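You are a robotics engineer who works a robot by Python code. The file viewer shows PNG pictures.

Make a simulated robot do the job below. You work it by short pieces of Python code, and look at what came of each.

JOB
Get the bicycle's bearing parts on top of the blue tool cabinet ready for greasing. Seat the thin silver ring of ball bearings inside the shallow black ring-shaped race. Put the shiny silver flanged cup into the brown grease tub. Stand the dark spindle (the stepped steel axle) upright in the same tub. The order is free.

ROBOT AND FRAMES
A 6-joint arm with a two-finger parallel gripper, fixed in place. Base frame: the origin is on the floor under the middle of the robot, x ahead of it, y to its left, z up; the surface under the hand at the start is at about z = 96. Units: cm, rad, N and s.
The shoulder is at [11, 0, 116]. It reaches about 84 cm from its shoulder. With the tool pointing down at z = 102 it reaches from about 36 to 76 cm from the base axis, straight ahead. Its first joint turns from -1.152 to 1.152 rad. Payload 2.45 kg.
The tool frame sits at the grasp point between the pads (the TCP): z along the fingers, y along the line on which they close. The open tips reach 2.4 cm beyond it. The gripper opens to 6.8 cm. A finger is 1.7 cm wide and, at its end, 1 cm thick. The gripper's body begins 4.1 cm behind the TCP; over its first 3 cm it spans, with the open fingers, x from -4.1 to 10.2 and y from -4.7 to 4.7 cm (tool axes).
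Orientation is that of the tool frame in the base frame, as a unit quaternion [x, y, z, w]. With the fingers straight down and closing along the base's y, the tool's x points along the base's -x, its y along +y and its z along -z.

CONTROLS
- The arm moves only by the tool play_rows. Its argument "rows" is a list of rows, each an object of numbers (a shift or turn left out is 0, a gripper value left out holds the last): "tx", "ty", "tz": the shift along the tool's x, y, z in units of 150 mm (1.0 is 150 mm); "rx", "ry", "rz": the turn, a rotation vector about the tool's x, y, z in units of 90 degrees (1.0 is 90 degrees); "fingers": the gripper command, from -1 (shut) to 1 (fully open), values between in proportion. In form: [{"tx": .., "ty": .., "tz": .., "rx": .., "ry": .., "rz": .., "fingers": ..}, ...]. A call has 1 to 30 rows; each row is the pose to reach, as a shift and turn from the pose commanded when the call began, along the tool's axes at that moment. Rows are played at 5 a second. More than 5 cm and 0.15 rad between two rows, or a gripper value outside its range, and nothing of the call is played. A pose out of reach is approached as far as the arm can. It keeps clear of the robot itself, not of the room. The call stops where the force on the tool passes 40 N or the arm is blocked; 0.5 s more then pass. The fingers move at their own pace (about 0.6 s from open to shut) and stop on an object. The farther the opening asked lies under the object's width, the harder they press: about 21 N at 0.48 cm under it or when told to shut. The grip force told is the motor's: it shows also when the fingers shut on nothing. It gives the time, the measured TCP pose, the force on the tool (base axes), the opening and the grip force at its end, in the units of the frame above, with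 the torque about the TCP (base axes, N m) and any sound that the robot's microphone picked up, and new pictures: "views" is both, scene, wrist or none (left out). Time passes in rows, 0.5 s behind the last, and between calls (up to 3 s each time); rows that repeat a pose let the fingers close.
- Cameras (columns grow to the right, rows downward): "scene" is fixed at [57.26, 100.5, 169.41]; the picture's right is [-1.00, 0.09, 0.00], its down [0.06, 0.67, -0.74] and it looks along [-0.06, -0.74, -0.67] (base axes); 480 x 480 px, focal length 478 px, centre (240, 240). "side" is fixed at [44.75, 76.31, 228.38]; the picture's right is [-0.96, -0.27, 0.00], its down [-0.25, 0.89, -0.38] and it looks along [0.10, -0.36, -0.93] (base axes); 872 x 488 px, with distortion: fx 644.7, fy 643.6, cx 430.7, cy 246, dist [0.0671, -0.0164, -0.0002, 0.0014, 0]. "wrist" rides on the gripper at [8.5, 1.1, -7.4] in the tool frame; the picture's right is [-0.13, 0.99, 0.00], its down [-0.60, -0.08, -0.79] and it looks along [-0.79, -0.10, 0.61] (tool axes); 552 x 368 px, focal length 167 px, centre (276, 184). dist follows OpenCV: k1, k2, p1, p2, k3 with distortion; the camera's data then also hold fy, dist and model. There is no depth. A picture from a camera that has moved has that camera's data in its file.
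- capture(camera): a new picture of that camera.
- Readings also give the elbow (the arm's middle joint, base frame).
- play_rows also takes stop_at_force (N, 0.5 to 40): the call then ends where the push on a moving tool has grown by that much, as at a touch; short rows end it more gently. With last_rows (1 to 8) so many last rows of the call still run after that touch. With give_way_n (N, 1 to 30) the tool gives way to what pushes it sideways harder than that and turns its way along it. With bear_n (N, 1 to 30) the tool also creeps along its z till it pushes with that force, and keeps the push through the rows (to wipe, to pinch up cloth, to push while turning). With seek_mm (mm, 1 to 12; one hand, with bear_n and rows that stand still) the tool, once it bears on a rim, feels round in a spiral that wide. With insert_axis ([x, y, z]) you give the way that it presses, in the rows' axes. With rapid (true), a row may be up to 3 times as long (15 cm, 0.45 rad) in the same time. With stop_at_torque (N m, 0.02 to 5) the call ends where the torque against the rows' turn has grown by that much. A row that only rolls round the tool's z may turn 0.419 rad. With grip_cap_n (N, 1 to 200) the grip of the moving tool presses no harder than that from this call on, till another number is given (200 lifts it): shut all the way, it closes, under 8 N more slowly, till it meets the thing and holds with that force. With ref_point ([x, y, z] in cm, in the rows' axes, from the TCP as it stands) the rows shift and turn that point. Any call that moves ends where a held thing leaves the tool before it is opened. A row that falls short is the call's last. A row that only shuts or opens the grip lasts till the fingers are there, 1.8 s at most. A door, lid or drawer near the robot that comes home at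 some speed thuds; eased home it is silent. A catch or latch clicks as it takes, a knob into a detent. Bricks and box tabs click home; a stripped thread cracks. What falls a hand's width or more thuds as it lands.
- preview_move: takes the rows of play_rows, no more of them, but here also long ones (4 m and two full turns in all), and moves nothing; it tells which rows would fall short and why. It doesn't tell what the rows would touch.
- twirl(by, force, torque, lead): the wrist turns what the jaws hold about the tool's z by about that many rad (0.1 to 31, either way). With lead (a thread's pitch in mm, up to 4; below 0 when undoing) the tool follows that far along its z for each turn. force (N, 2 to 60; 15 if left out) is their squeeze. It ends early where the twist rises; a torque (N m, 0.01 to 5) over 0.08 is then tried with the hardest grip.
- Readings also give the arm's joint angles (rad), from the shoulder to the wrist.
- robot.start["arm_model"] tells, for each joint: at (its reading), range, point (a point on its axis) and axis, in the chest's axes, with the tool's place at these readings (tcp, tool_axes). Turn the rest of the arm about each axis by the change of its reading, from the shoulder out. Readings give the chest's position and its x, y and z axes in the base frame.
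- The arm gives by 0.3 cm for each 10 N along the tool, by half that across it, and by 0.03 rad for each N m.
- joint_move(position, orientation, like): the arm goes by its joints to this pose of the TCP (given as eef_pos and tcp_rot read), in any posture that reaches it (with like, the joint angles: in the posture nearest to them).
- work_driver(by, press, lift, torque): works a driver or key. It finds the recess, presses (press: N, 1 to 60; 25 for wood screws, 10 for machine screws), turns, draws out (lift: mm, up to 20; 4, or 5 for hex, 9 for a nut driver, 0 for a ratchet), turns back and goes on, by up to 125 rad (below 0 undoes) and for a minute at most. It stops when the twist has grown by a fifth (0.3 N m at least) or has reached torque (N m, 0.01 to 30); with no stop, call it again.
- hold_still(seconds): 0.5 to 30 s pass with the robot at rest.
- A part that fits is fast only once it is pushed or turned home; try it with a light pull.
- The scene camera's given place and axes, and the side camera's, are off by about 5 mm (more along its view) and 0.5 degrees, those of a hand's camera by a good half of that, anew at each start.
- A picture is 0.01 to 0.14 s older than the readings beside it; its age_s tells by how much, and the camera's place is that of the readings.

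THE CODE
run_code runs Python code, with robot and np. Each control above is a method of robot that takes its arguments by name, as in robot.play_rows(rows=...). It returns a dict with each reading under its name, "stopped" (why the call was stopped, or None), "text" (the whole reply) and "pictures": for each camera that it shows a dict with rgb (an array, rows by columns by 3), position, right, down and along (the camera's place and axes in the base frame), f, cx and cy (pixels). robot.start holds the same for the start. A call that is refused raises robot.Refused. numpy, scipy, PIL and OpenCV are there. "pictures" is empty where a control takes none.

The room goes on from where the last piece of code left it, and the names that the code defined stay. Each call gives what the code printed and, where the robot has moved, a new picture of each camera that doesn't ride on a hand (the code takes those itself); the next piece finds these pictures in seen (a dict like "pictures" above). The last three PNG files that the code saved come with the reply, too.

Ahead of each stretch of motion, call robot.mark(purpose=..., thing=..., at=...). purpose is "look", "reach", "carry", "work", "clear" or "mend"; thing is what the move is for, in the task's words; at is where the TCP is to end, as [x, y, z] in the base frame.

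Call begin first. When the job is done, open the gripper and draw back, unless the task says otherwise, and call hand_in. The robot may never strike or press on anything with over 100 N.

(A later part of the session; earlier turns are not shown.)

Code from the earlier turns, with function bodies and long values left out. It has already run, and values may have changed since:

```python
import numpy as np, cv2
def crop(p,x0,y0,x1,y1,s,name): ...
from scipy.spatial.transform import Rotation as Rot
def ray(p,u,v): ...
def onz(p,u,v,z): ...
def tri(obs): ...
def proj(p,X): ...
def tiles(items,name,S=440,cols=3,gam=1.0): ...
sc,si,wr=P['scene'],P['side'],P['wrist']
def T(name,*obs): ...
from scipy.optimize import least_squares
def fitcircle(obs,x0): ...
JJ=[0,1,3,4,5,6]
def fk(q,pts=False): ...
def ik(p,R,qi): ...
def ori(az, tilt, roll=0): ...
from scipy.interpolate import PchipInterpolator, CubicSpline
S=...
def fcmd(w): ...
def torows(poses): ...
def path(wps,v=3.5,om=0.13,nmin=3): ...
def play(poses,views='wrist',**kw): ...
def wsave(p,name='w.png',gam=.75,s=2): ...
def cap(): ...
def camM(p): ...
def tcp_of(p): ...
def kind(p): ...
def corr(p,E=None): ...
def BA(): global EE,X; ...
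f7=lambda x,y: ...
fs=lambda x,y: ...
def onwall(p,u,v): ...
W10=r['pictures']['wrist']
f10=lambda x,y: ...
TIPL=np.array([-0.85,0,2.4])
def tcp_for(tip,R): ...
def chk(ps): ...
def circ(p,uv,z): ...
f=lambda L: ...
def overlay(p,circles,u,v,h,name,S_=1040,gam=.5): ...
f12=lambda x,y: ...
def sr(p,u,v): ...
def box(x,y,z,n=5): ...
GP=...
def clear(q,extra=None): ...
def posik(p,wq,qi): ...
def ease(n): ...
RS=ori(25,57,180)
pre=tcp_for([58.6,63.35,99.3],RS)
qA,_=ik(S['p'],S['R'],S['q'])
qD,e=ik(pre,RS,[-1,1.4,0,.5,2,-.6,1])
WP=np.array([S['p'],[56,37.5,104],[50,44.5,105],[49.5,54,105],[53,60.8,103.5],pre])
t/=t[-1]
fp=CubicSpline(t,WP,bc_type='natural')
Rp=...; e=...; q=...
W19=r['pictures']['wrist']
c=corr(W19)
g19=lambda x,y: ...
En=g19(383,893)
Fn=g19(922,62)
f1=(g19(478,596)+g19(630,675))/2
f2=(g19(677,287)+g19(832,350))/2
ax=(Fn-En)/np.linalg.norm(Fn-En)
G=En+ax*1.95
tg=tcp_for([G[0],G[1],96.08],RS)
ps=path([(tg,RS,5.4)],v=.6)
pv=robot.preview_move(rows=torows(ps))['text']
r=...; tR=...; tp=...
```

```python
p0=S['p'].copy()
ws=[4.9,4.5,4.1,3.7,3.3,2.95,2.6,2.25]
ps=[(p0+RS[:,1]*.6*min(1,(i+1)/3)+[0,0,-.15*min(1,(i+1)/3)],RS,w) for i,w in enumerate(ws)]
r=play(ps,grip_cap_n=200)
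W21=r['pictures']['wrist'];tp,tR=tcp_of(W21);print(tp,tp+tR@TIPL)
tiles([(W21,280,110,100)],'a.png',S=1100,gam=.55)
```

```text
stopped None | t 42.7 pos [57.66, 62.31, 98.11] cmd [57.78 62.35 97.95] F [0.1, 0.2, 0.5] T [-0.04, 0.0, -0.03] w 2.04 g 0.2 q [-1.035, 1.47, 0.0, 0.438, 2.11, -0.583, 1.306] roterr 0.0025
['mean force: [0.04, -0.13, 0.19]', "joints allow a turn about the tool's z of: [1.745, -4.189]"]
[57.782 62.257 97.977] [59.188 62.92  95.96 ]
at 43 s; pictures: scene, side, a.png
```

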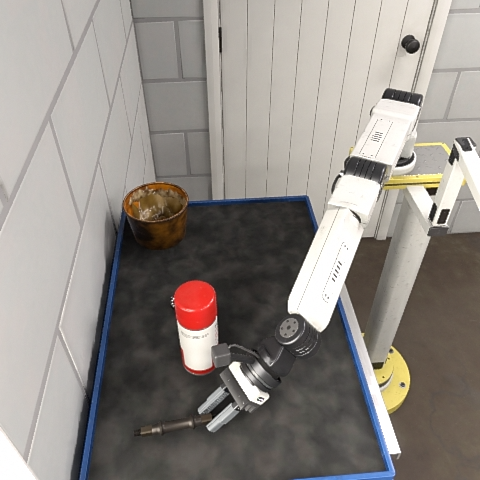

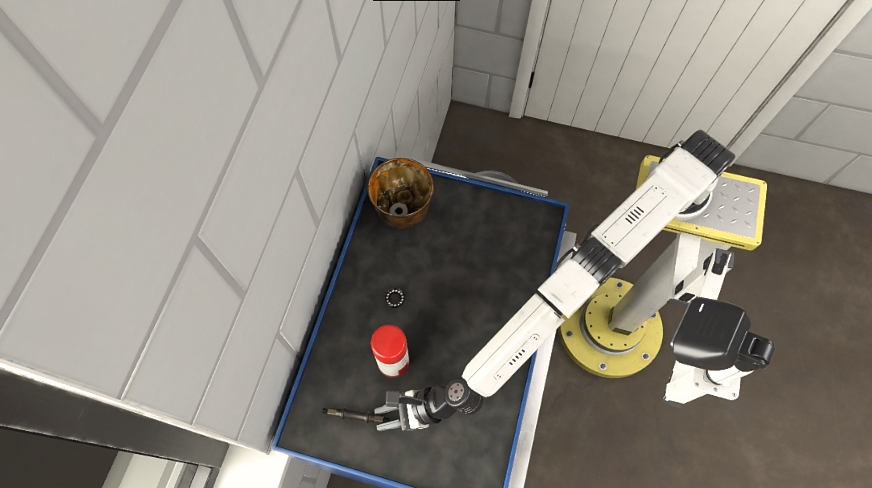

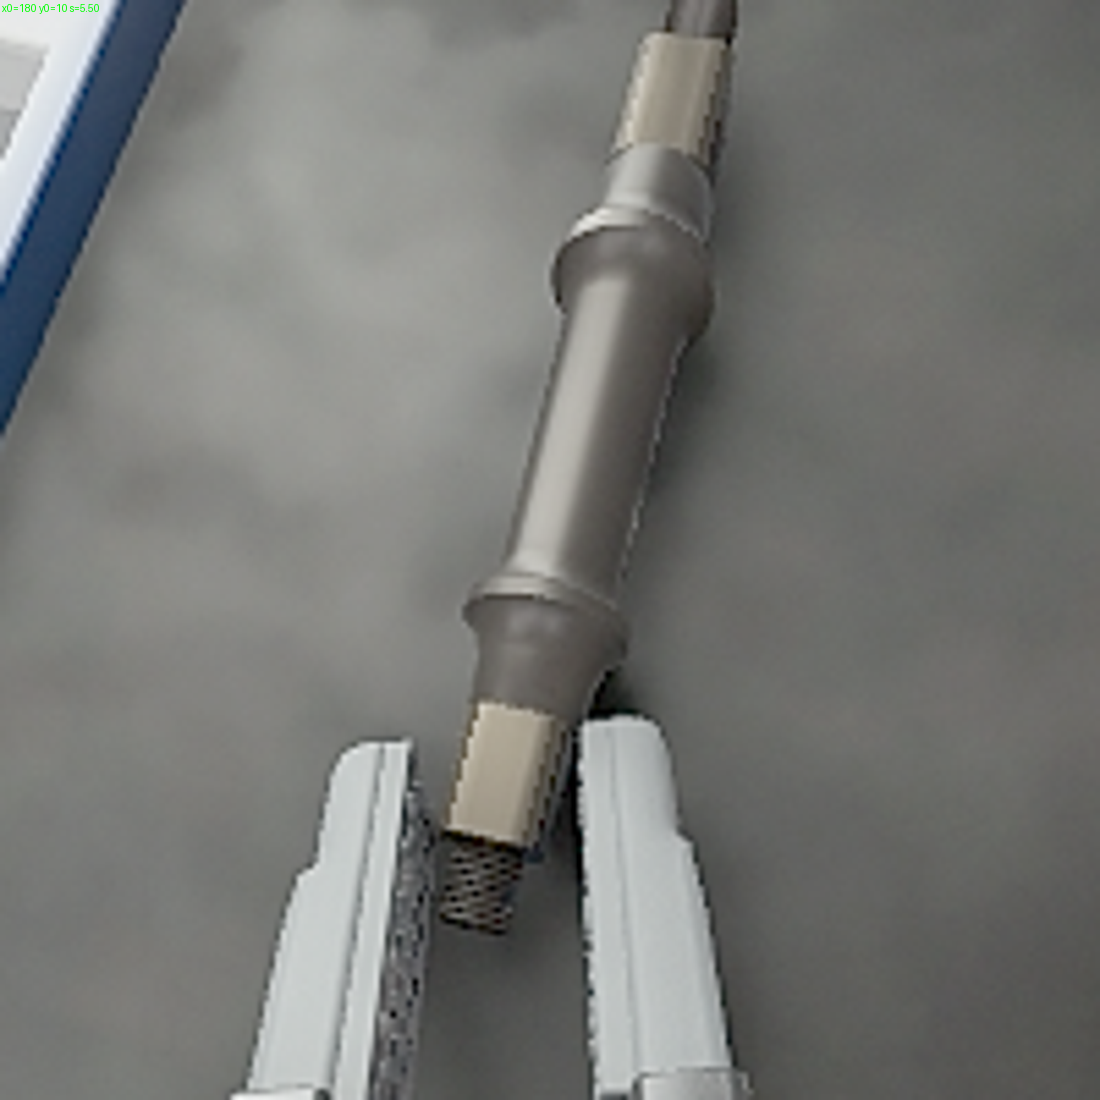

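```python
r=play([(S['p'],RS,1.7),(S['p'],RS,1.35),(S['p'],RS,0)])
W22=r['pictures']['wrist'];tp,tR=tcp_of(W22);print(tp,tp+tR@TIPL)
tiles([(W22,280,100,100)],'a.png',S=1100,gam=.55)
```

```text
stopped None | t 43.5 pos [57.66, 62.3, 98.12] cmd [57.78 62.35 97.95] F [-0.4, 0.7, -0.8] T [0.0, 0.05, -0.01] w 1.34 g 21.2 q [-1.035, 1.47, 0.0, 0.438, 2.11, -0.585, 1.307] roterr 0.0025
['mean force: [0.17, -0.19, 0.37]', "joints allow a turn about the tool's z of: [1.745, -4.189]"]
[57.786 62.246 97.997] [59.193 62.907 95.98 ]
at 44 s; pictures: scene, side, a.png
```

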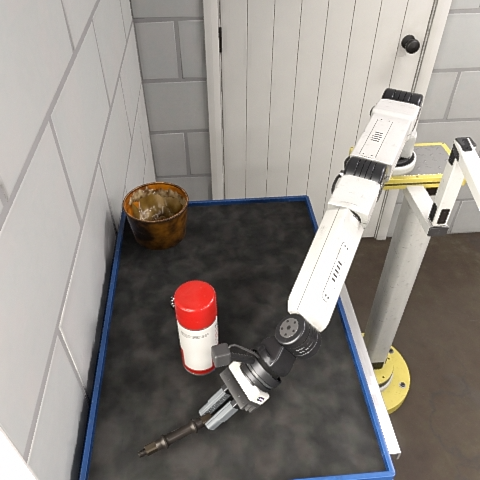

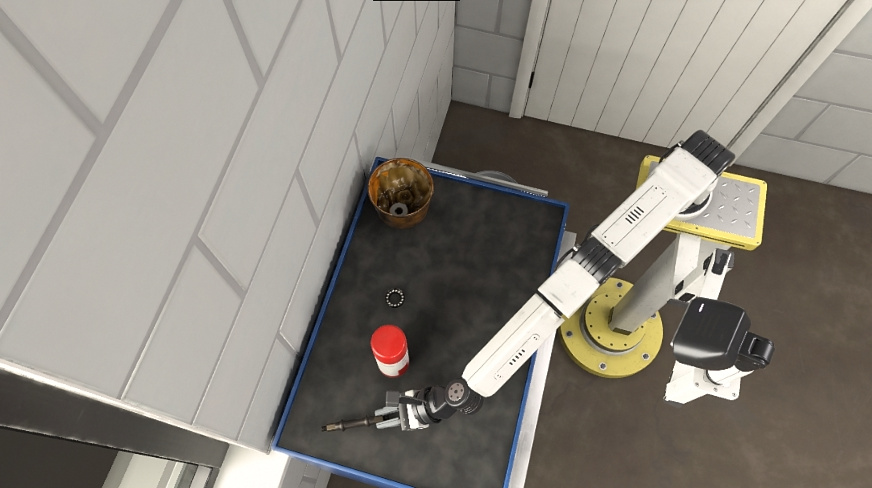

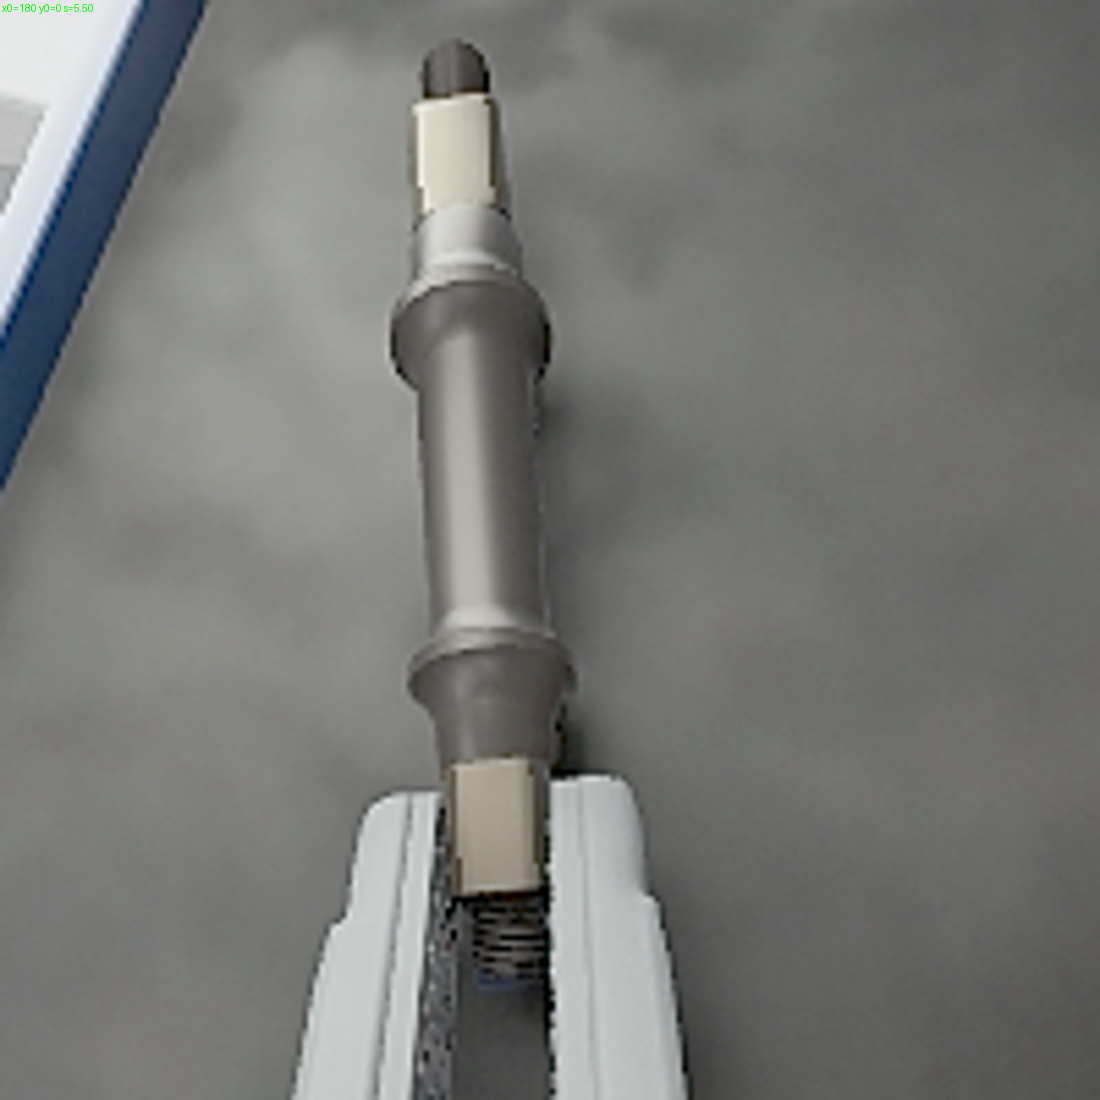

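```python
c=corr(W22);g22=lambda x,y:onz(c,180+x/5.5,y/5.5,97.05)
En=g22(510,978);Fn=g22(455,68);a1,b1,a2,b2=g22(408,685),g22(577,677),g22(390,342),g22(551,332)
print(En,Fn,np.linalg.norm(En-Fn),np.linalg.norm(a1-b1),np.linalg.norm(a2-b2))
tp,tR=tcp_of(W22);ET=tR.T@(En-tp);FT=tR.T@(Fn-tp);AT=(FT-ET)/np.linalg.norm(FT-ET);print(ET,FT,AT,tR.T@((a1+b1)/2-tp),tR.T@((a2+b2)/2-tp))
# cup level?
im=cv2.resize(W10['rgb'][60:115,250:305],None,fx=8,fy=8,interpolation=cv2.INTER_CUBIC).astype(int)
bl=im[...,2];m=(bl>0.5*np.median(bl[200:230,130:150])+8).astype(np.uint8)
cs,_=cv2.findContours(m,cv2.RETR_EXTERNAL,cv2.CHAIN_APPROX_NONE);cn=max(cs,key=cv2.contourArea)[:,0][::10];uv=(cn+.5)/8+[250,60]
rs=[ray(corr(W10),*a) for a in uv]
def res(q):
    n=np.array([q[3],q[4],1]);C=np.array([q[0],q[1],99.1]);return [np.linalg.norm(o+d*((C-o)@n)/(d@n)-C)-q[2] for o,d in rs]
s=least_squares(res,[68.4,19.1,1.9,0,0],loss='soft_l1',f_scale=.03);print('cup',s.x,np.std(s.fun))
SP=np.linspace(ET,FT,8)
qA,e=ik(S['p'],RS,S['q']);RT=ori(-8,33,0);tgt=np.array([71.5,17.5,107.0])-RT@FT
qD,e=ik(tgt,RT,[-.3,.6,0,1.2,2.6,-1,-2]);print(qA,qD,e,tgt)
WP=np.array([S['p'],[55.5,61,102.5],[50,56,110],[47.5,45,118],[55,28,121.5],[65,20,121],tgt])
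t=np.r_[0,np.cumsum(np.linalg.norm(np.diff(WP,axis=0),axis=1))];t/=t[-1];fp=CubicSpline(t,WP,bc_type='natural')
fw=PchipInterpolator([0,.4,1],np.array([qA[4:],[2.55,-.85,.6],qD[4:]]))
ps=[];q=qA;Rp=S['R']
for s_ in ease(30):
    q,e=posik(fp(s_),fw(s_),q);p,R=fk(q);ps.append((p,R,0))
    print(p.round(1),q[JJ].round(2),round(e,2),np.round(clear(q,SP),1),round(Rot.from_matrix(Rp.T@R).magnitude(),2),(R@AT).round(2),(p+R@FT).round(1));Rp=R
```

```text
[57.749 62.248 97.05 ] [69.833 67.747 97.05 ] 13.277274850179756 2.322417471158009 2.2962161825508085
[-0.813 -0.016  0.486] [ 6.393  0.111 11.637] [0.543 0.01  0.84 ] [1.399 0.017 3.909] [4.127 0.049 8.131]
cup [68.473 19.003  1.939  0.003  0.016] 0.01470477353205626
[-1.036  1.486  0.     0.406  2.133 -0.593  1.278] [-0.362  0.569  0.     1.26   2.778 -0.829 -2.459] 1.603862846620927e-14 [ 70.518  17.526 120.241]
[57.5 62.2 98.7] [-1.04  1.45  0.46  2.15 -0.6   1.27] 0.0 [ 3.1  9.3 34.5  0.7 10. ] 0.02 [ 0.91  0.41 -0.02] [69.5 67.6 97.4]
[ 56.8  61.8 100.1] [-1.04  1.37  0.54  2.18 -0.63  1.26] 0.0 [ 3.1  9.7 34.5  2.1 10.6] 0.04 [ 0.92  0.39 -0.05] [68.9 67.  98.4]
[ 55.7  61.1 102.1] [-1.05  1.28  0.64  2.22 -0.66  1.23] 0.0 [ 3.1 10.4 34.4  4.  11.7] 0.05 [ 0.92  0.38 -0.1 ] [67.8 66.1 99.9]
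[ 54.5  60.3 104. ] [-1.06  1.19  0.73  2.27 -0.69  1.19] 0.0 [ 3.2 11.4 34.2  5.4 12.9] 0.05 [ 0.92  0.37 -0.14] [ 66.6  65.2 101.3]
[ 53.2  59.3 105.8] [-1.07  1.11  0.83  2.31 -0.72  1.14] 0.0 [ 2.9 12.6 33.9  6.6 14.4] 0.05 [ 0.91  0.37 -0.18] [ 65.1  64.1 102.5]
[ 51.9  58.2 107.5] [-1.08  1.03  0.91  2.35 -0.75  1.08] 0.0 [ 2.8 14.1 33.5  7.7 15.8] 0.06 [ 0.9   0.37 -0.22] [ 63.7  62.9 103.6]
[ 50.6  56.8 109.1] [-1.09  0.95  1.    2.39 -0.78  1.02] 0.0 [ 3.  15.6 33.   8.8 17.3] 0.06 [ 0.89  0.38 -0.26] [ 62.2  61.6 104.7]
[ 49.6  55.3 110.7] [-1.09  0.87  1.08  2.43 -0.8   0.95] 0.0 [ 3.4 17.1 32.2  9.9 18.6] 0.06 [ 0.87  0.39 -0.3 ] [ 60.9  60.2 105.8]
[ 48.7  53.6 112.3] [-1.08  0.8   1.15  2.46 -0.82  0.87] 0.0 [ 3.6 18.6 31.3 11.1 19.7] 0.06 [ 0.85  0.4  -0.33] [ 59.8  58.6 107. ]
[ 48.1  51.8 113.8] [-1.08  0.72  1.23  2.5  -0.84  0.79] 0.0 [ 2.4 19.9 30.3 12.2 20.6] 0.06 [ 0.83  0.41 -0.36] [ 58.9  57.  108.1]
[ 47.6  49.9 115.2] [-1.06  0.65  1.3   2.52 -0.85  0.7 ] 0.0 [ 1.2 21.3 29.2 13.3 21.3] 0.06 [ 0.81  0.43 -0.39] [ 58.2  55.2 109.2]
[ 47.4  47.8 116.5] [-1.05  0.58  1.36  2.55 -0.85  0.62] 0.0 [-0.1 22.5 28.1 14.3 21.8] 0.06 [ 0.79  0.45 -0.42] [ 57.7  53.3 110.2]
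[ 47.4  45.7 117.7] [-1.02  0.52  1.43  2.57 -0.85  0.53] 0.0 [-0.8 23.7 27.  15.2 22. ] 0.06 [ 0.77  0.47 -0.44] [ 57.5  51.4 111.1]
[ 47.7  43.5 118.7] [-0.99  0.46  1.48  2.59 -0.85  0.42] 0.0 [-0.3 24.7 25.7 15.9 22.1] 0.07 [ 0.74  0.49 -0.46] [ 57.4  49.4 111.8]
[ 48.2  41.2 119.5] [-0.96  0.41  1.53  2.61 -0.85  0.3 ] 0.0 [ 1.1 25.6 24.5 16.4 22. ] 0.08 [ 0.71  0.5  -0.49] [ 57.5  47.3 112.3]
[ 48.8  39.  120.1] [-0.92  0.36  1.57  2.63 -0.85  0.17] 0.0 [ 2.8 26.4 23.2 16.6 21.8] 0.09 [ 0.68  0.52 -0.52] [ 57.7  45.3 112.5]
[ 49.7  36.7 120.6] [-0.88  0.33  1.6   2.65 -0.85  0.03] 0.0 [ 4.7 27.1 21.9 16.7 21.4] 0.09 [ 0.64  0.54 -0.55] [ 58.1  43.1 112.6]
[ 50.7  34.5 121. ] [-0.83  0.3   1.62  2.66 -0.85 -0.13] 0.0 [ 6.7 27.7 20.7 16.7 20.9] 0.1 [ 0.6   0.55 -0.59] [ 58.6  41.  112.6]
[ 51.9  32.3 121.2] [-0.78  0.29  1.64  2.68 -0.85 -0.29] 0.0 [ 8.7 28.2 18.7 16.5 20.2] 0.11 [ 0.55  0.55 -0.63] [ 59.3  38.9 112.4]
[ 53.3  30.3 121.4] [-0.73  0.28  1.64  2.7  -0.85 -0.47] 0.0 [10.8 28.7 16.6 16.1 19.5] 0.12 [ 0.49  0.56 -0.67] [ 60.   36.8 112. ]
[ 54.8  28.3 121.5] [-0.68  0.28  1.63  2.71 -0.85 -0.65] 0.0 [12.8 29.2 14.4 15.7 18.7] 0.13 [ 0.44  0.55 -0.71] [ 60.8  34.8 111.6]
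[ 56.4  26.5 121.5] [-0.63  0.29  1.62  2.73 -0.85 -0.85] 0.0 [14.9 29.6 12.1 15.2 17.9] 0.14 [ 0.37  0.53 -0.76] [ 61.6  32.7 111.1]
[ 58.1  24.8 121.5] [-0.58  0.31  1.59  2.74 -0.84 -1.06] 0.0 [17.1 30.   9.9 14.6 16.6] 0.15 [ 0.3   0.51 -0.81] [ 62.6  30.7 110.5]
[ 60.   23.2 121.4] [-0.54  0.34  1.56  2.75 -0.84 -1.27] 0.0 [18.2 30.4  7.7 14.  14.8] 0.17 [ 0.23  0.47 -0.85] [ 63.6  28.6 109.9]
[ 62.   21.8 121.3] [-0.49  0.37  1.51  2.76 -0.84 -1.49] 0.0 [18.9 30.8  5.5 13.3 13.1] 0.18 [ 0.17  0.41 -0.9 ] [ 64.8  26.5 109.2]
[ 64.   20.5 121.1] [-0.46  0.41  1.46  2.77 -0.84 -1.72] 0.0 [20.  31.1  3.5 12.7 11.3] 0.19 [ 0.1   0.33 -0.94] [ 66.1  24.4 108.6]
[ 66.1  19.4 120.9] [-0.42  0.46  1.4   2.77 -0.84 -1.96] 0.0 [21.6 31.4  2.7 12.1  9.6] 0.2 [ 0.05  0.24 -0.97] [ 67.6  22.2 108. ]
[ 68.3  18.4 120.6] [-0.39  0.51  1.33  2.78 -0.83 -2.21] 0.0 [23.7 31.7  2.1 11.5  8. ] 0.21 [ 0.02  0.13 -0.99] [ 69.4  19.9 107.4]
[ 69.8  17.8 120.3] [-0.37  0.55  1.28  2.78 -0.83 -2.37] 0.0 [25.4 32.   1.8 11.2  6.9] 0.15 [ 0.01  0.05 -1.  ] [ 70.8  18.3 107.1]
[ 70.5  17.5 120.2] [-0.36  0.57  1.26  2.78 -0.83 -2.46] 0.0 [26.4 32.1  1.7 11.1  6.4] 0.08 [ 0.    0.01 -1.  ] [ 71.5  17.5 107. ]
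at 44 s; pictures: none, as the robot has not moved
```

```python
WP=np.array([S['p'],[55,60.8,103],[48,55.5,112],[44,43,120],[52,26,122],[63.5,19,121.3],tgt])
t=np.r_[0,np.cumsum(np.linalg.norm(np.diff(WP,axis=0),axis=1))];t/=t[-1];fp=CubicSpline(t,WP,bc_type='natural')
fw=PchipInterpolator([0,.4,1],np.array([qA[4:],[2.6,-.95,-.05],qD[4:]]))
ps=[];q=qA;Rp=S['R']
for s_ in ease(30):
    q,e=posik(fp(s_),fw(s_),q);p,R=fk(q);ps.append((p,R,0))
    print(p.round(1),q[JJ].round(2),round(e,2),np.round(clear(q,SP),1),round(Rot.from_matrix(Rp.T@R).magnitude(),2),(R@AT).round(2),(p+R@FT).round(1));Rp=R
print(robot.preview_move(rows=torows(ps))['text'])
```

```text
[57.4 62.1 98.7] [-1.04  1.44  0.46  2.15 -0.61  1.24] 0.0 [ 3.2  9.4 34.4  0.6 10.1] 0.04 [ 0.91  0.42 -0.02] [69.4 67.7 97.4]
[ 56.6  61.7 100.2] [-1.05  1.37  0.54  2.19 -0.64  1.17] 0.0 [ 3.4  9.9 34.3  1.9 11. ] 0.07 [ 0.9   0.43 -0.06] [68.5 67.3 98.4]
[ 55.4  61.  102.4] [-1.06  1.27  0.64  2.24 -0.69  1.06] 0.0 [ 3.5 10.8 33.9  3.7 12.4] 0.1 [ 0.89  0.44 -0.12] [67.1 66.7 99.9]
[ 54.   60.2 104.5] [-1.07  1.19  0.73  2.29 -0.73  0.94] 0.0 [ 3.2 12.  33.6  5.4 14. ] 0.1 [ 0.87  0.46 -0.17] [ 65.5  66.1 101.3]
[ 52.5  59.3 106.5] [-1.08  1.1   0.81  2.34 -0.78  0.83] 0.0 [ 3.2 13.6 33.4  6.7 15.8] 0.1 [ 0.85  0.48 -0.23] [ 63.7  65.4 102.6]
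[ 51.   58.3 108.4] [-1.1   1.02  0.89  2.39 -0.82  0.71] 0.0 [ 3.5 15.3 33.4  7.8 17.8] 0.1 [ 0.81  0.5  -0.29] [ 61.7  64.6 103.7]
[ 49.5  57.  110.2] [-1.1   0.94  0.97  2.44 -0.85  0.59] 0.0 [ 4.1 17.2 33.4  8.9 19.8] 0.1 [ 0.78  0.53 -0.35] [ 59.7  63.5 104.8]
[ 48.1  55.6 111.9] [-1.11  0.86  1.04  2.48 -0.88  0.47] 0.0 [ 4.7 19.  33.4  9.9 21.7] 0.11 [ 0.73  0.55 -0.4 ] [ 57.8  62.3 105.8]
[ 46.8  53.9 113.6] [-1.11  0.78  1.12  2.51 -0.91  0.35] 0.0 [ 5.4 20.7 33.1 10.8 23.6] 0.11 [ 0.69  0.56 -0.46] [ 55.9  60.7 106.7]
[ 45.8  52.  115.2] [-1.11  0.7   1.21  2.55 -0.93  0.23] 0.0 [ 6.4 22.4 32.6 11.8 25.3] 0.11 [ 0.63  0.58 -0.51] [ 54.2  59.  107.7]
[ 44.9  49.9 116.6] [-1.1   0.62  1.29  2.57 -0.94  0.1 ] 0.0 [ 6.1 24.  31.9 12.6 26.8] 0.11 [ 0.58  0.59 -0.56] [ 52.7  57.  108.5]
[ 44.3  47.6 118. ] [-1.09  0.54  1.37  2.6  -0.95 -0.02] 0.0 [ 6.  25.5 31.2 13.4 28.1] 0.11 [ 0.52  0.6  -0.61] [ 51.4  54.8 109.3]
[ 44.   45.2 119.1] [-1.07  0.46  1.45  2.61 -0.95 -0.15] 0.0 [ 6.3 26.8 30.3 14.1 29.1] 0.11 [ 0.47  0.6  -0.64] [ 50.4  52.5 110. ]
[ 44.   42.8 120.1] [-1.05  0.39  1.52  2.63 -0.95 -0.28] 0.0 [ 6.9 28.  29.3 14.6 29.7] 0.1 [ 0.42  0.6  -0.68] [ 49.8  50.  110.5]
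[ 44.3  40.3 120.8] [-1.01  0.33  1.58  2.65 -0.95 -0.42] 0.0 [ 7.7 28.9 28.  14.9 30. ] 0.1 [ 0.37  0.59 -0.72] [ 49.5  47.3 110.8]
[ 44.9  37.8 121.3] [-0.97  0.28  1.63  2.66 -0.95 -0.55] 0.0 [ 8.8 29.6 26.6 15.  29.8] 0.09 [ 0.32  0.57 -0.75] [ 49.6  44.6 110.9]
[ 45.8  35.3 121.7] [-0.92  0.24  1.67  2.68 -0.95 -0.69] 0.0 [10.2 30.2 24.9 15.  28.9] 0.09 [ 0.28  0.55 -0.79] [ 50.   41.8 110.9]
[ 47.   32.8 121.9] [-0.87  0.21  1.7   2.69 -0.95 -0.83] 0.0 [11.8 30.6 22.4 14.8 27.8] 0.08 [ 0.24  0.52 -0.82] [ 50.6  39.  110.7]
[ 48.4  30.5 122. ] [-0.81  0.2   1.71  2.71 -0.94 -0.97] 0.0 [13.6 30.9 19.7 14.6 26.4] 0.08 [ 0.2   0.49 -0.85] [ 51.6  36.3 110.5]
[ 50.   28.3 122. ] [-0.75  0.19  1.72  2.72 -0.94 -1.11] 0.0 [15.4 31.2 17.  14.3 24.9] 0.08 [ 0.17  0.46 -0.87] [ 52.8  33.6 110.2]
[ 51.8  26.2 122. ] [-0.69  0.2   1.71  2.73 -0.93 -1.25] 0.0 [17.3 31.4 14.3 14.  23.2] 0.08 [ 0.13  0.42 -0.9 ] [ 54.1  31.1 109.9]
[ 53.8  24.4 122. ] [-0.63  0.22  1.68  2.74 -0.93 -1.4 ] 0.0 [19.2 31.6 11.6 13.7 21.3] 0.09 [ 0.1   0.39 -0.92] [ 55.7  28.8 109.6]
[ 55.9  22.7 121.9] [-0.58  0.25  1.65  2.75 -0.92 -1.54] 0.0 [21.  31.8  9.  13.4 19.4] 0.09 [ 0.07  0.34 -0.94] [ 57.4  26.7 109.3]
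[ 58.1  21.3 121.8] [-0.53  0.29  1.6   2.76 -0.91 -1.69] 0.0 [21.5 32.   6.5 13.1 17.3] 0.1 [ 0.04  0.3  -0.95] [ 59.4  24.7 109. ]
[ 60.5  20.1 121.6] [-0.48  0.33  1.55  2.77 -0.9  -1.84] 0.0 [22.2 32.1  4.2 12.8 15.2] 0.1 [ 0.01  0.25 -0.97] [ 61.4  23.  108.7]
[ 62.9  19.2 121.4] [-0.45  0.38  1.49  2.77 -0.88 -1.99] 0.0 [23.  32.2  3.  12.4 13. ] 0.11 [-0.    0.2  -0.98] [ 63.7  21.4 108.3]
[ 65.4  18.5 121. ] [-0.41  0.44  1.42  2.77 -0.87 -2.15] 0.0 [23.9 32.2  2.6 12.  10.8] 0.12 [-0.01  0.14 -0.99] [ 66.1  20.  107.9]
[ 68.   18.  120.7] [-0.39  0.5   1.34  2.78 -0.85 -2.3 ] 0.0 [25.  32.1  2.1 11.5  8.6] 0.13 [-0.01  0.08 -1.  ] [ 68.7  18.7 107.4]
[ 69.7  17.7 120.4] [-0.37  0.55  1.29  2.78 -0.84 -2.41] 0.0 [25.9 32.1  1.8 11.2  7.2] 0.09 [-0.    0.03 -1.  ] [ 70.6  17.9 107.1]
[ 70.5  17.5 120.2] [-0.36  0.57  1.26  2.78 -0.83 -2.46] 0.0 [26.4 32.1  1.7 11.1  6.4] 0.05 [ 0.    0.01 -1.  ] [ 71.5  17.5 107. ]
every row is in reach
at 44 s; pictures: scene, side
```

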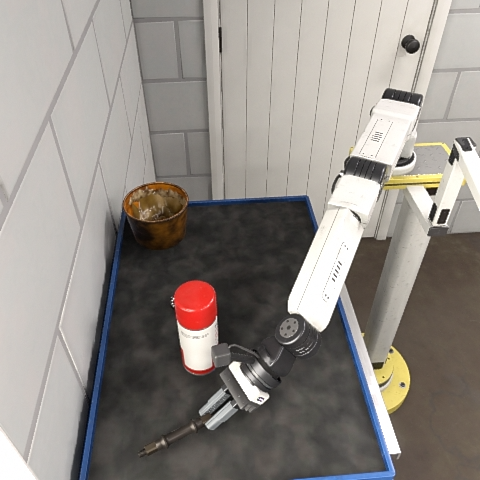

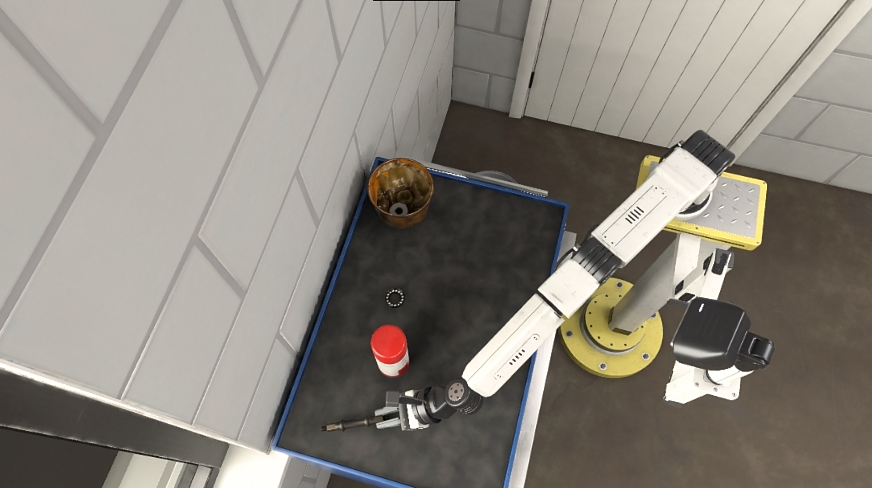

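```python
robot.mark(purpose='carry',thing='dark spindle',at=[70.5,17.5,110.7])
r=play(ps[:3]);W23=r['pictures']['wrist']
def shift(a,b,box=(250,3,280,62)):
    x0,y0,x1,y1=box;ga=cv2.cvtColor(a['rgb'],cv2.COLOR_RGB2GRAY);gb=cv2.cvtColor(b['rgb'],cv2.COLOR_RGB2GRAY)
    m=cv2.matchTemplate(gb[:140,220:320],ga[y0:y1,x0:x1],cv2.TM_CCOEFF_NORMED);_,mx,_,l=cv2.minMaxLoc(m);return l[0]+220-x0,l[1]-y0,mx
sh=shift(W22,W23);print(sh)
if not r['stopped'] and abs(sh[0])<3 and abs(sh[1])<5 and sh[2]>.7:
    r=play(ps[3:]);W24=r['pictures']['wrist'];print(tcp_of(W24)[0]);wsave(W24)
    tiles([(W22,280,100,100),(W24,280,100,100)],'a.png',S=700,gam=.55)
else: tiles([(W22,280,100,100),(W23,280,100,100)],'a.png',S=700,gam=.55)
```

```text
stopped None | t 44.6 pos [55.25, 61.05, 102.49] cmd [ 55.36  61.   102.42] F [0.5, -0.2, -2.6] T [-0.03, 0.05, 0.01] w 1.34 g 20.9 q [-1.061, 1.262, 0.0, 0.667, 2.225, -0.675, 1.073] roterr 0.0054
["joints allow a turn about the tool's z of: [1.92, -4.014]"]
(7, 66, 0.6220493912696838)
at 45 s; pictures: scene, side, a.png
```

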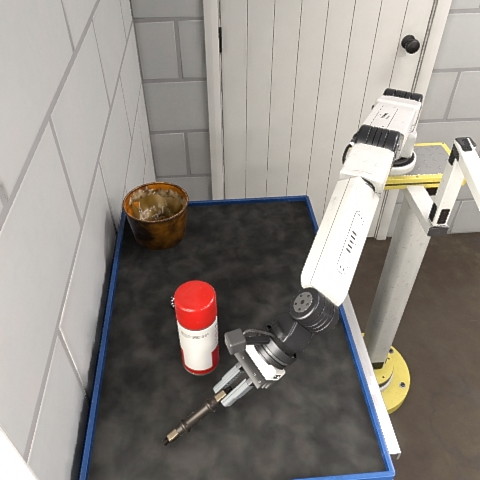

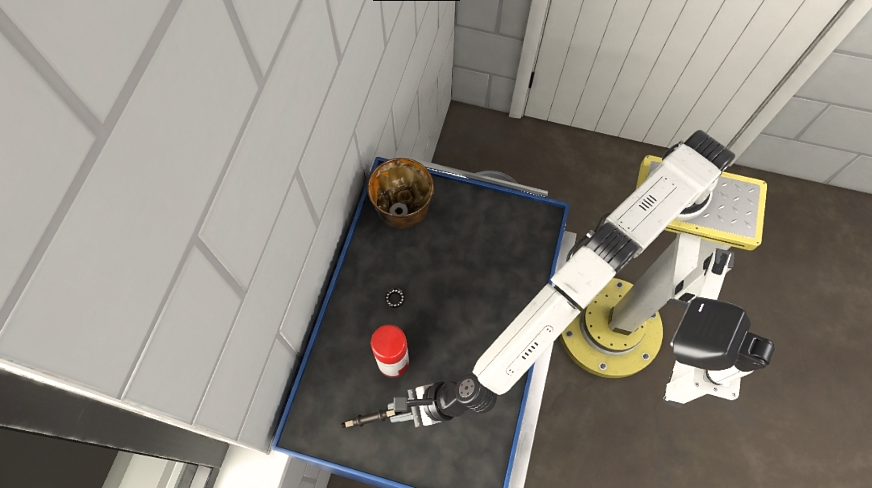

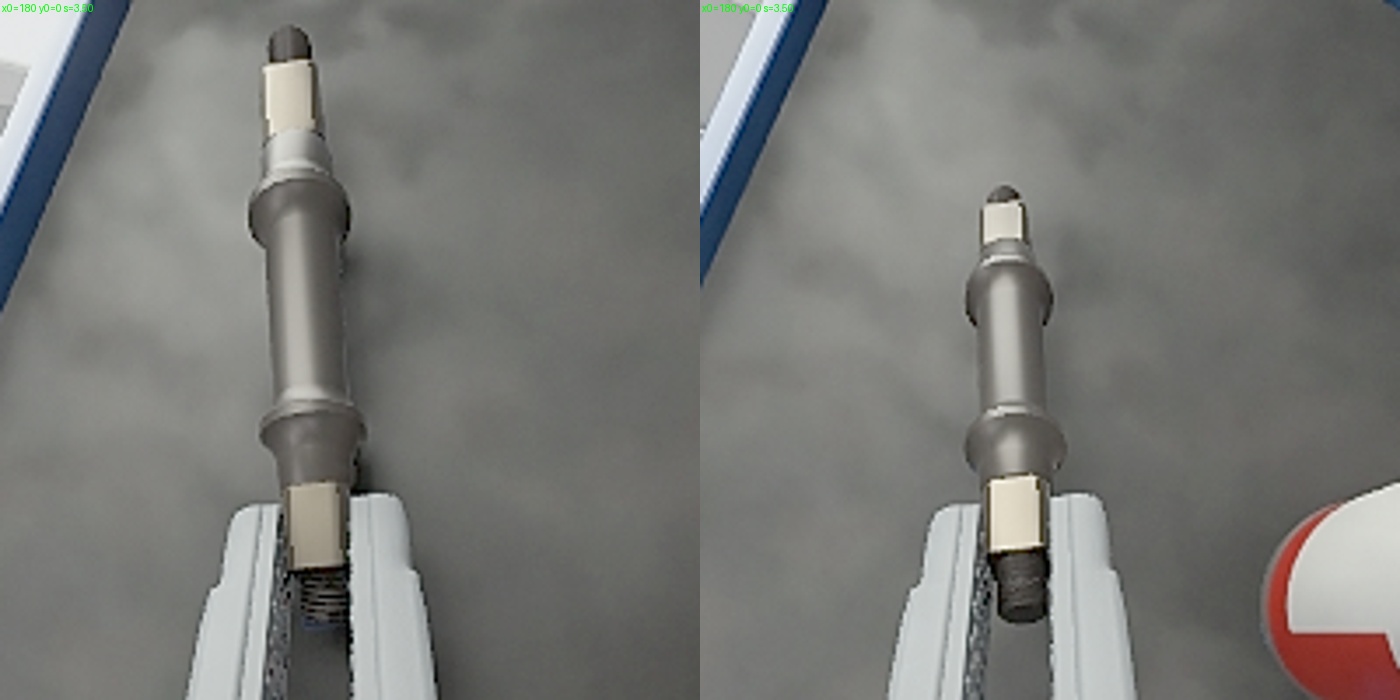

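```python
P6=cap();W23b=P6['wrist']
tiles([(W23b,272,115,70),(P6['scene'],200,410,45),(P6['side'],378,415,45)],'a.png',S=700,cols=2,gam=.55)
tp,tR=tcp_of(W23b);print(tp,tR[:,2])
```

```text
[ 55.176  60.985 102.389] [ 0.724  0.279 -0.631]
at 45 s; pictures: a.png
```

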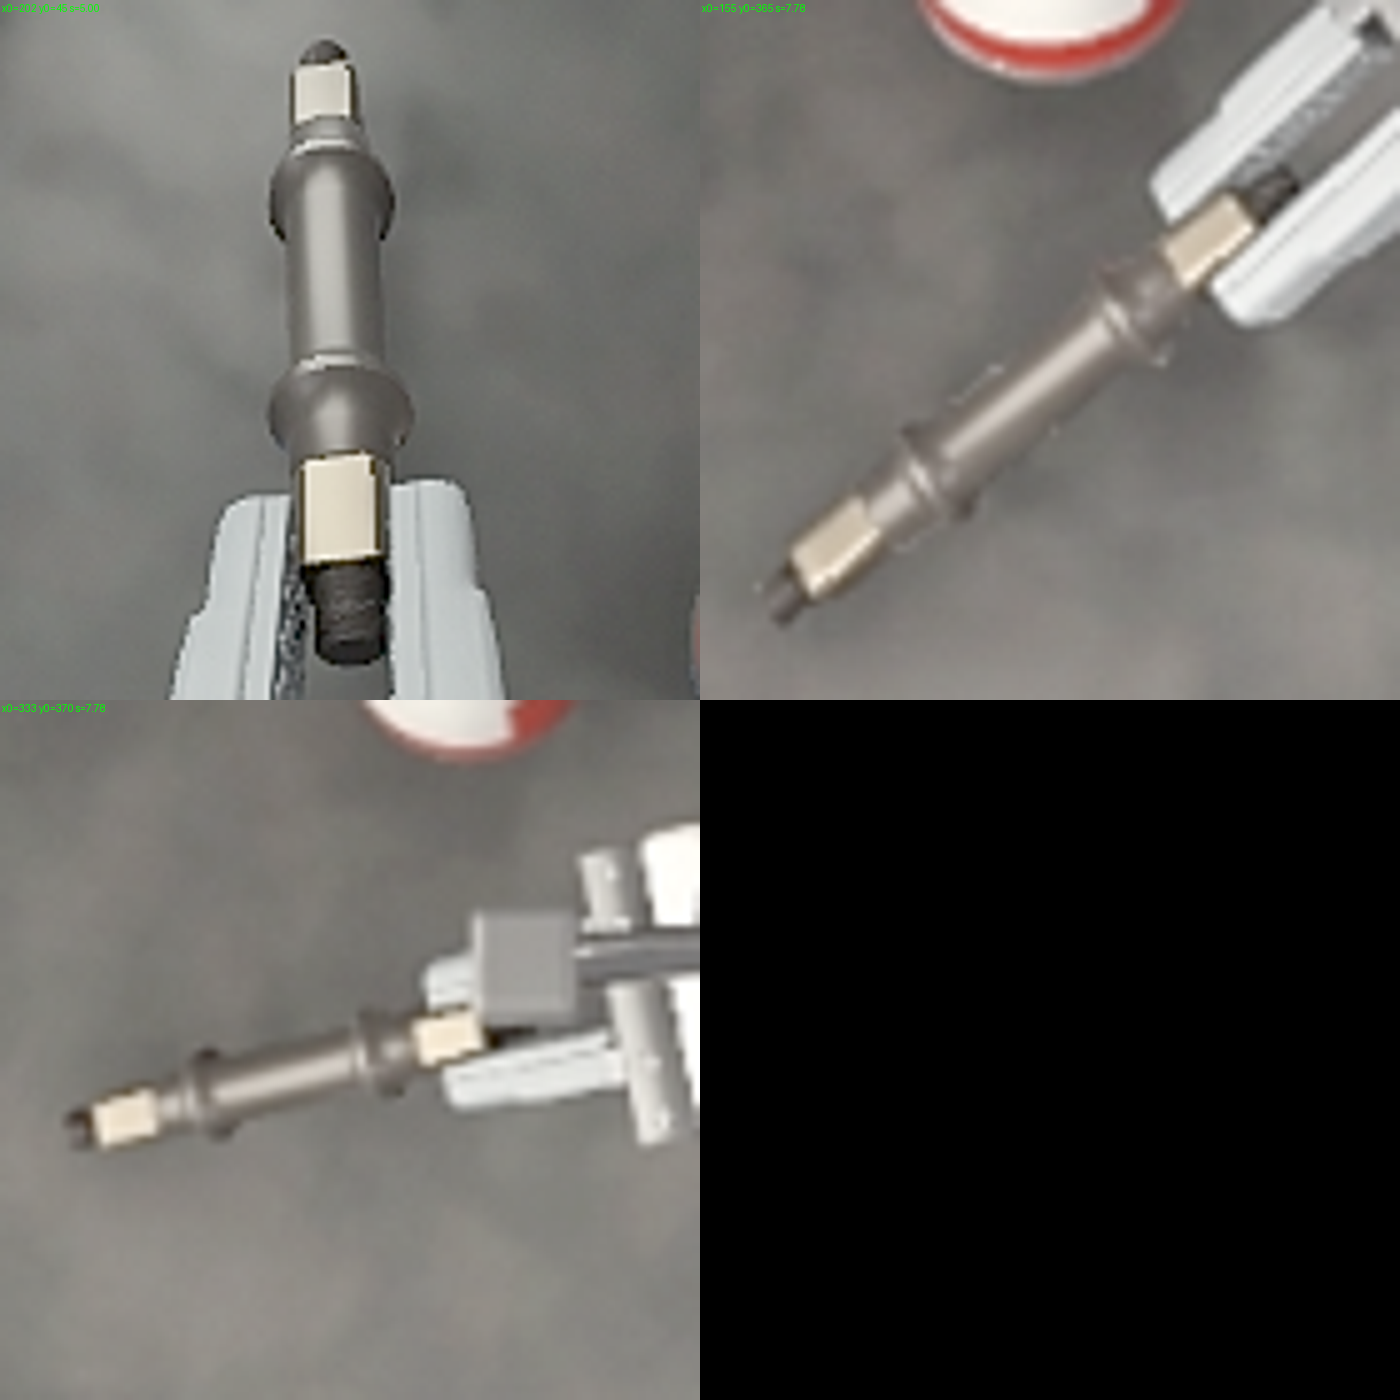

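```python
k7=1/7.778
for nm,w,a,b in [('foot',(323,60),(770-700,605),(67,1133-700)),('fl2',(333,202),(938-700,473),(212,1093-700)),('fl1',(342,409),(1132-700,317),(375,1055-700)),('top',(351,640),(1288-700,178),None)]:
    o=[(corr(W23b),202+w[0]/5,45+w[1]/5),(corr(sc),155+a[0]*k7,365+a[1]*k7)]+([(corr(si),333+b[0]*k7,370+b[1]*k7)] if b else [])
    x,e=tri(o);print(nm,x,e,tR.T@(x-tp))
```

```text
foot [66.08  66.005 96.644] [0.09, 0.08, 0.11] [ 3.194 -0.12  12.919]
fl2 [62.654 64.338 98.365] [0.04, 0.03, 0.06] [ 2.09  -0.017  8.888]
fl1 [ 58.701  62.54  100.534] [0.02, 0.08, 0.1] [1.007 0.02  4.156]
top [ 55.367  60.995 102.631] [0.01, 0.01] [ 0.285  0.118 -0.011]
at 45 s; pictures: none, as the robot has not moved
```

```python
AT=np.array([np.sin(np.radians(12.7)),0,np.cos(np.radians(12.7))]);ET=np.array([1.03,0,4.15])-4.2*AT;FT=ET+13.3*AT;SP=np.linspace(ET,FT,8)
qA,e=ik(S['p'],S['R'],S['q']);RT=ori(-8,12.7,0);tgt=np.array([71.5,17.5,107.0])-RT@FT
qD,e=ik(tgt,RT,[-.3,.6,0,1.2,0,1,.4]);print(qA,qD,e,tgt)
def footik(p,wq,qi):
    def full(x): return np.r_[x[0],x[1],0,x[2],wq]
    def res(x):
        a,R=fk(full(x));return a+R@FT-p
    s=least_squares(res,np.array(qi)[[0,1,3]],bounds=([-1.117,-.3,.2],[1.117,2.7,2.56]));return full(s.x),np.linalg.norm(s.fun)
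f0=S['p']+S['R']@FT;print(f0)
WP=np.array([f0,[57,62,97.2],[50.5,54,97.3],[48,43,97.5],[49,32,98.5]])
t=np.r_[0,np.cumsum(np.linalg.norm(np.diff(WP,axis=0),axis=1))];t/=t[-1];fp=CubicSpline(t,WP,bc_type='natural')
fw=PchipInterpolator([0,.3,1],np.array([qA[4:],[2.05,-.55,.85],[.25,.6,1.0]]))
ps=[];q=qA;Rp=S['R']
for s_ in ease(22):
    q,e=footik(fp(s_),fw(s_),q);p,R=fk(q);ps.append((p,R,0))
    tq=R.T@np.cross(R@AT,[0,0,-1])
    print(p.round(1),q[JJ].round(2),round(e,2),np.round(clear(q,SP),1),round(Rot.from_matrix(Rp.T@R).magnitude(),2),(R@AT).round(2),(p+R@FT).round(1),tq.round(2));Rp=R
print(robot.preview_move(rows=torows(ps))['text'])
```

```text
[-1.06   1.274  0.     0.641  2.24  -0.687  1.057] [-0.309  0.821  0.     0.768 -0.098  1.353  0.46 ] 5.239869964362209e-13 [ 71.592  17.487 120.375]
[66.341 65.833 96.499]
[ 54.8  60.8 102.6] [-1.07  1.24  0.69  2.24 -0.69  1.04] 0.0 [ 3.5 11.2 33.9  0.7 13.9] 0.03 [ 0.81  0.36 -0.46] [65.6 65.6 96.6] [ 0.17 -0.87 -0.04]
[ 53.6  60.2 103. ] [-1.08  1.18  0.78  2.23 -0.68  1.01] 0.0 [ 3.5 12.1 33.7  0.8 15.2] 0.07 [ 0.8   0.37 -0.48] [64.3 65.2 96.7] [ 0.22 -0.85 -0.05]
[ 51.8  59.4 103.5] [-1.09  1.1   0.91  2.21 -0.66  0.96] 0.0 [ 3.7 13.5 33.4  0.9 17.3] 0.1 [ 0.77  0.38 -0.5 ] [62.2 64.5 96.8] [ 0.28 -0.82 -0.06]
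[ 50.1  58.3 103.9] [-1.1   1.03  1.04  2.18 -0.64  0.92] 0.0 [ 4.2 14.9 33.1  1.1 19.3] 0.1 [ 0.75  0.4  -0.52] [60.2 63.8 97. ] [ 0.34 -0.78 -0.08]
[ 48.6  57.1 104.3] [-1.12  0.95  1.16  2.14 -0.61  0.88] 0.0 [ 4.9 16.2 32.6  1.2 21.2] 0.1 [ 0.73  0.42 -0.54] [58.3 62.8 97.1] [ 0.39 -0.74 -0.09]
[ 47.5  55.5 104.6] [-1.12  0.89  1.28  2.1  -0.58  0.86] 0.51 [ 5.2 17.1 31.7  1.3 22.5] 0.08 [ 0.71  0.44 -0.55] [57.  61.4 97.2] [ 0.43 -0.71 -0.1 ]
[ 46.4  53.8 104.8] [-1.12  0.82  1.39  2.05 -0.55  0.85] 0.81 [ 5.8 18.2 30.8  1.4 23.9] 0.07 [ 0.69  0.45 -0.57] [55.6 59.9 97.3] [ 0.46 -0.68 -0.1 ]
[ 45.2  52.  105. ] [-1.12  0.75  1.5   2.   -0.51  0.85] 0.72 [ 6.  19.4 30.   1.4 25.4] 0.07 [ 0.66  0.47 -0.58] [54.1 58.4 97.3] [ 0.48 -0.65 -0.11]
[ 43.8  50.1 105.2] [-1.12  0.68  1.62  1.93 -0.47  0.85] 0.13 [ 6.3 21.  29.3  1.4 27.2] 0.08 [ 0.63  0.5  -0.59] [52.3 56.9 97.3] [ 0.5  -0.62 -0.11]
[ 43.   48.  105.3] [-1.1   0.62  1.73  1.85 -0.41  0.85] 0.0 [ 6.4 22.1 28.2  1.4 28.5] 0.08 [ 0.6   0.53 -0.6 ] [51.  55.1 97.3] [ 0.52 -0.6  -0.12]
[ 42.6  45.6 105.5] [-1.08  0.55  1.83  1.76 -0.35  0.85] 0.0 [ 6.7 23.2 26.7  1.4 29.4] 0.08 [ 0.56  0.55 -0.62] [50.1 53.1 97.3] [ 0.53 -0.57 -0.12]
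[ 42.4  43.3 105.7] [-1.04  0.49  1.93  1.65 -0.29  0.86] 0.0 [ 7.3 24.2 25.1  1.4 30.2] 0.09 [ 0.52  0.58 -0.63] [49.3 51.1 97.3] [ 0.54 -0.55 -0.12]
[ 42.5  40.8 105.9] [-0.99  0.43  2.01  1.54 -0.21  0.86] 0.0 [ 8.  25.2 23.5  1.4 30.7] 0.09 [ 0.47  0.6  -0.64] [48.8 49.  97.3] [ 0.54 -0.52 -0.12]
[ 42.8  38.5 106.1] [-0.93  0.38  2.07  1.41 -0.13  0.87] 0.0 [ 9.  26.1 21.8  1.5 31.2] 0.09 [ 0.42  0.62 -0.66] [48.3 46.9 97.4] [ 0.54 -0.5  -0.12]
[ 43.3  36.1 106.4] [-0.86  0.34  2.12  1.27 -0.05  0.88] 0.0 [10.  27.1 20.   1.5 31.4] 0.09 [ 0.36  0.64 -0.68] [48.1 44.7 97.4] [ 0.54 -0.48 -0.12]
[ 43.9  33.9 106.8] [-0.79  0.3   2.15  1.13  0.05  0.89] 0.0 [11.2 27.9 18.4  1.6 31. ] 0.09 [ 0.31  0.65 -0.7 ] [48.  42.6 97.5] [ 0.53 -0.46 -0.12]
[ 44.8  31.8 107.3] [-0.71  0.28  2.15  0.97  0.15  0.9 ] 0.0 [12.5 28.7 16.9  1.8 30.3] 0.1 [ 0.25  0.64 -0.72] [48.  40.5 97.7] [ 0.52 -0.44 -0.12]
[ 45.8  29.9 107.9] [-0.64  0.26  2.13  0.8   0.25  0.92] 0.0 [13.9 29.3 15.7  1.9 29.2] 0.11 [ 0.19  0.63 -0.76] [48.2 38.4 97.8] [ 0.5  -0.4  -0.11]
[ 46.8  28.3 108.7] [-0.59  0.25  2.09  0.63  0.36  0.94] 0.0 [15.4 29.6 14.9  2.1 27.8] 0.13 [ 0.12  0.59 -0.8 ] [48.4 36.2 98. ] [ 0.47 -0.35 -0.11]
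[ 47.9  27.1 109.7] [-0.56  0.26  2.03  0.44  0.48  0.97] 0.0 [16.9 29.5 14.6  2.4 26.6] 0.15 [ 0.07  0.52 -0.85] [48.7 34.1 98.3] [ 0.42 -0.29 -0.1 ]
[ 48.5  26.6 110.3] [-0.56  0.26  1.98  0.32  0.56  0.99] 0.0 [18.  29.2 14.5  2.5 25.9] 0.11 [ 0.03  0.45 -0.89] [48.9 32.7 98.4] [ 0.38 -0.24 -0.08]
[ 48.8  26.4 110.7] [-0.56  0.27  1.95  0.25  0.6   1.  ] 0.0 [18.6 28.9 14.4  2.6 25.6] 0.06 [ 0.02  0.41 -0.91] [49.  32.  98.5] [ 0.35 -0.21 -0.08]
would fall short: row 5, 6, 7 (row 5: joint 1 at its end (1 is at the shoulder); short by 0.9 cm and 0.035 rad; another posture of the arm reaches the last pose)
at 45 s; pictures: scene, side
```

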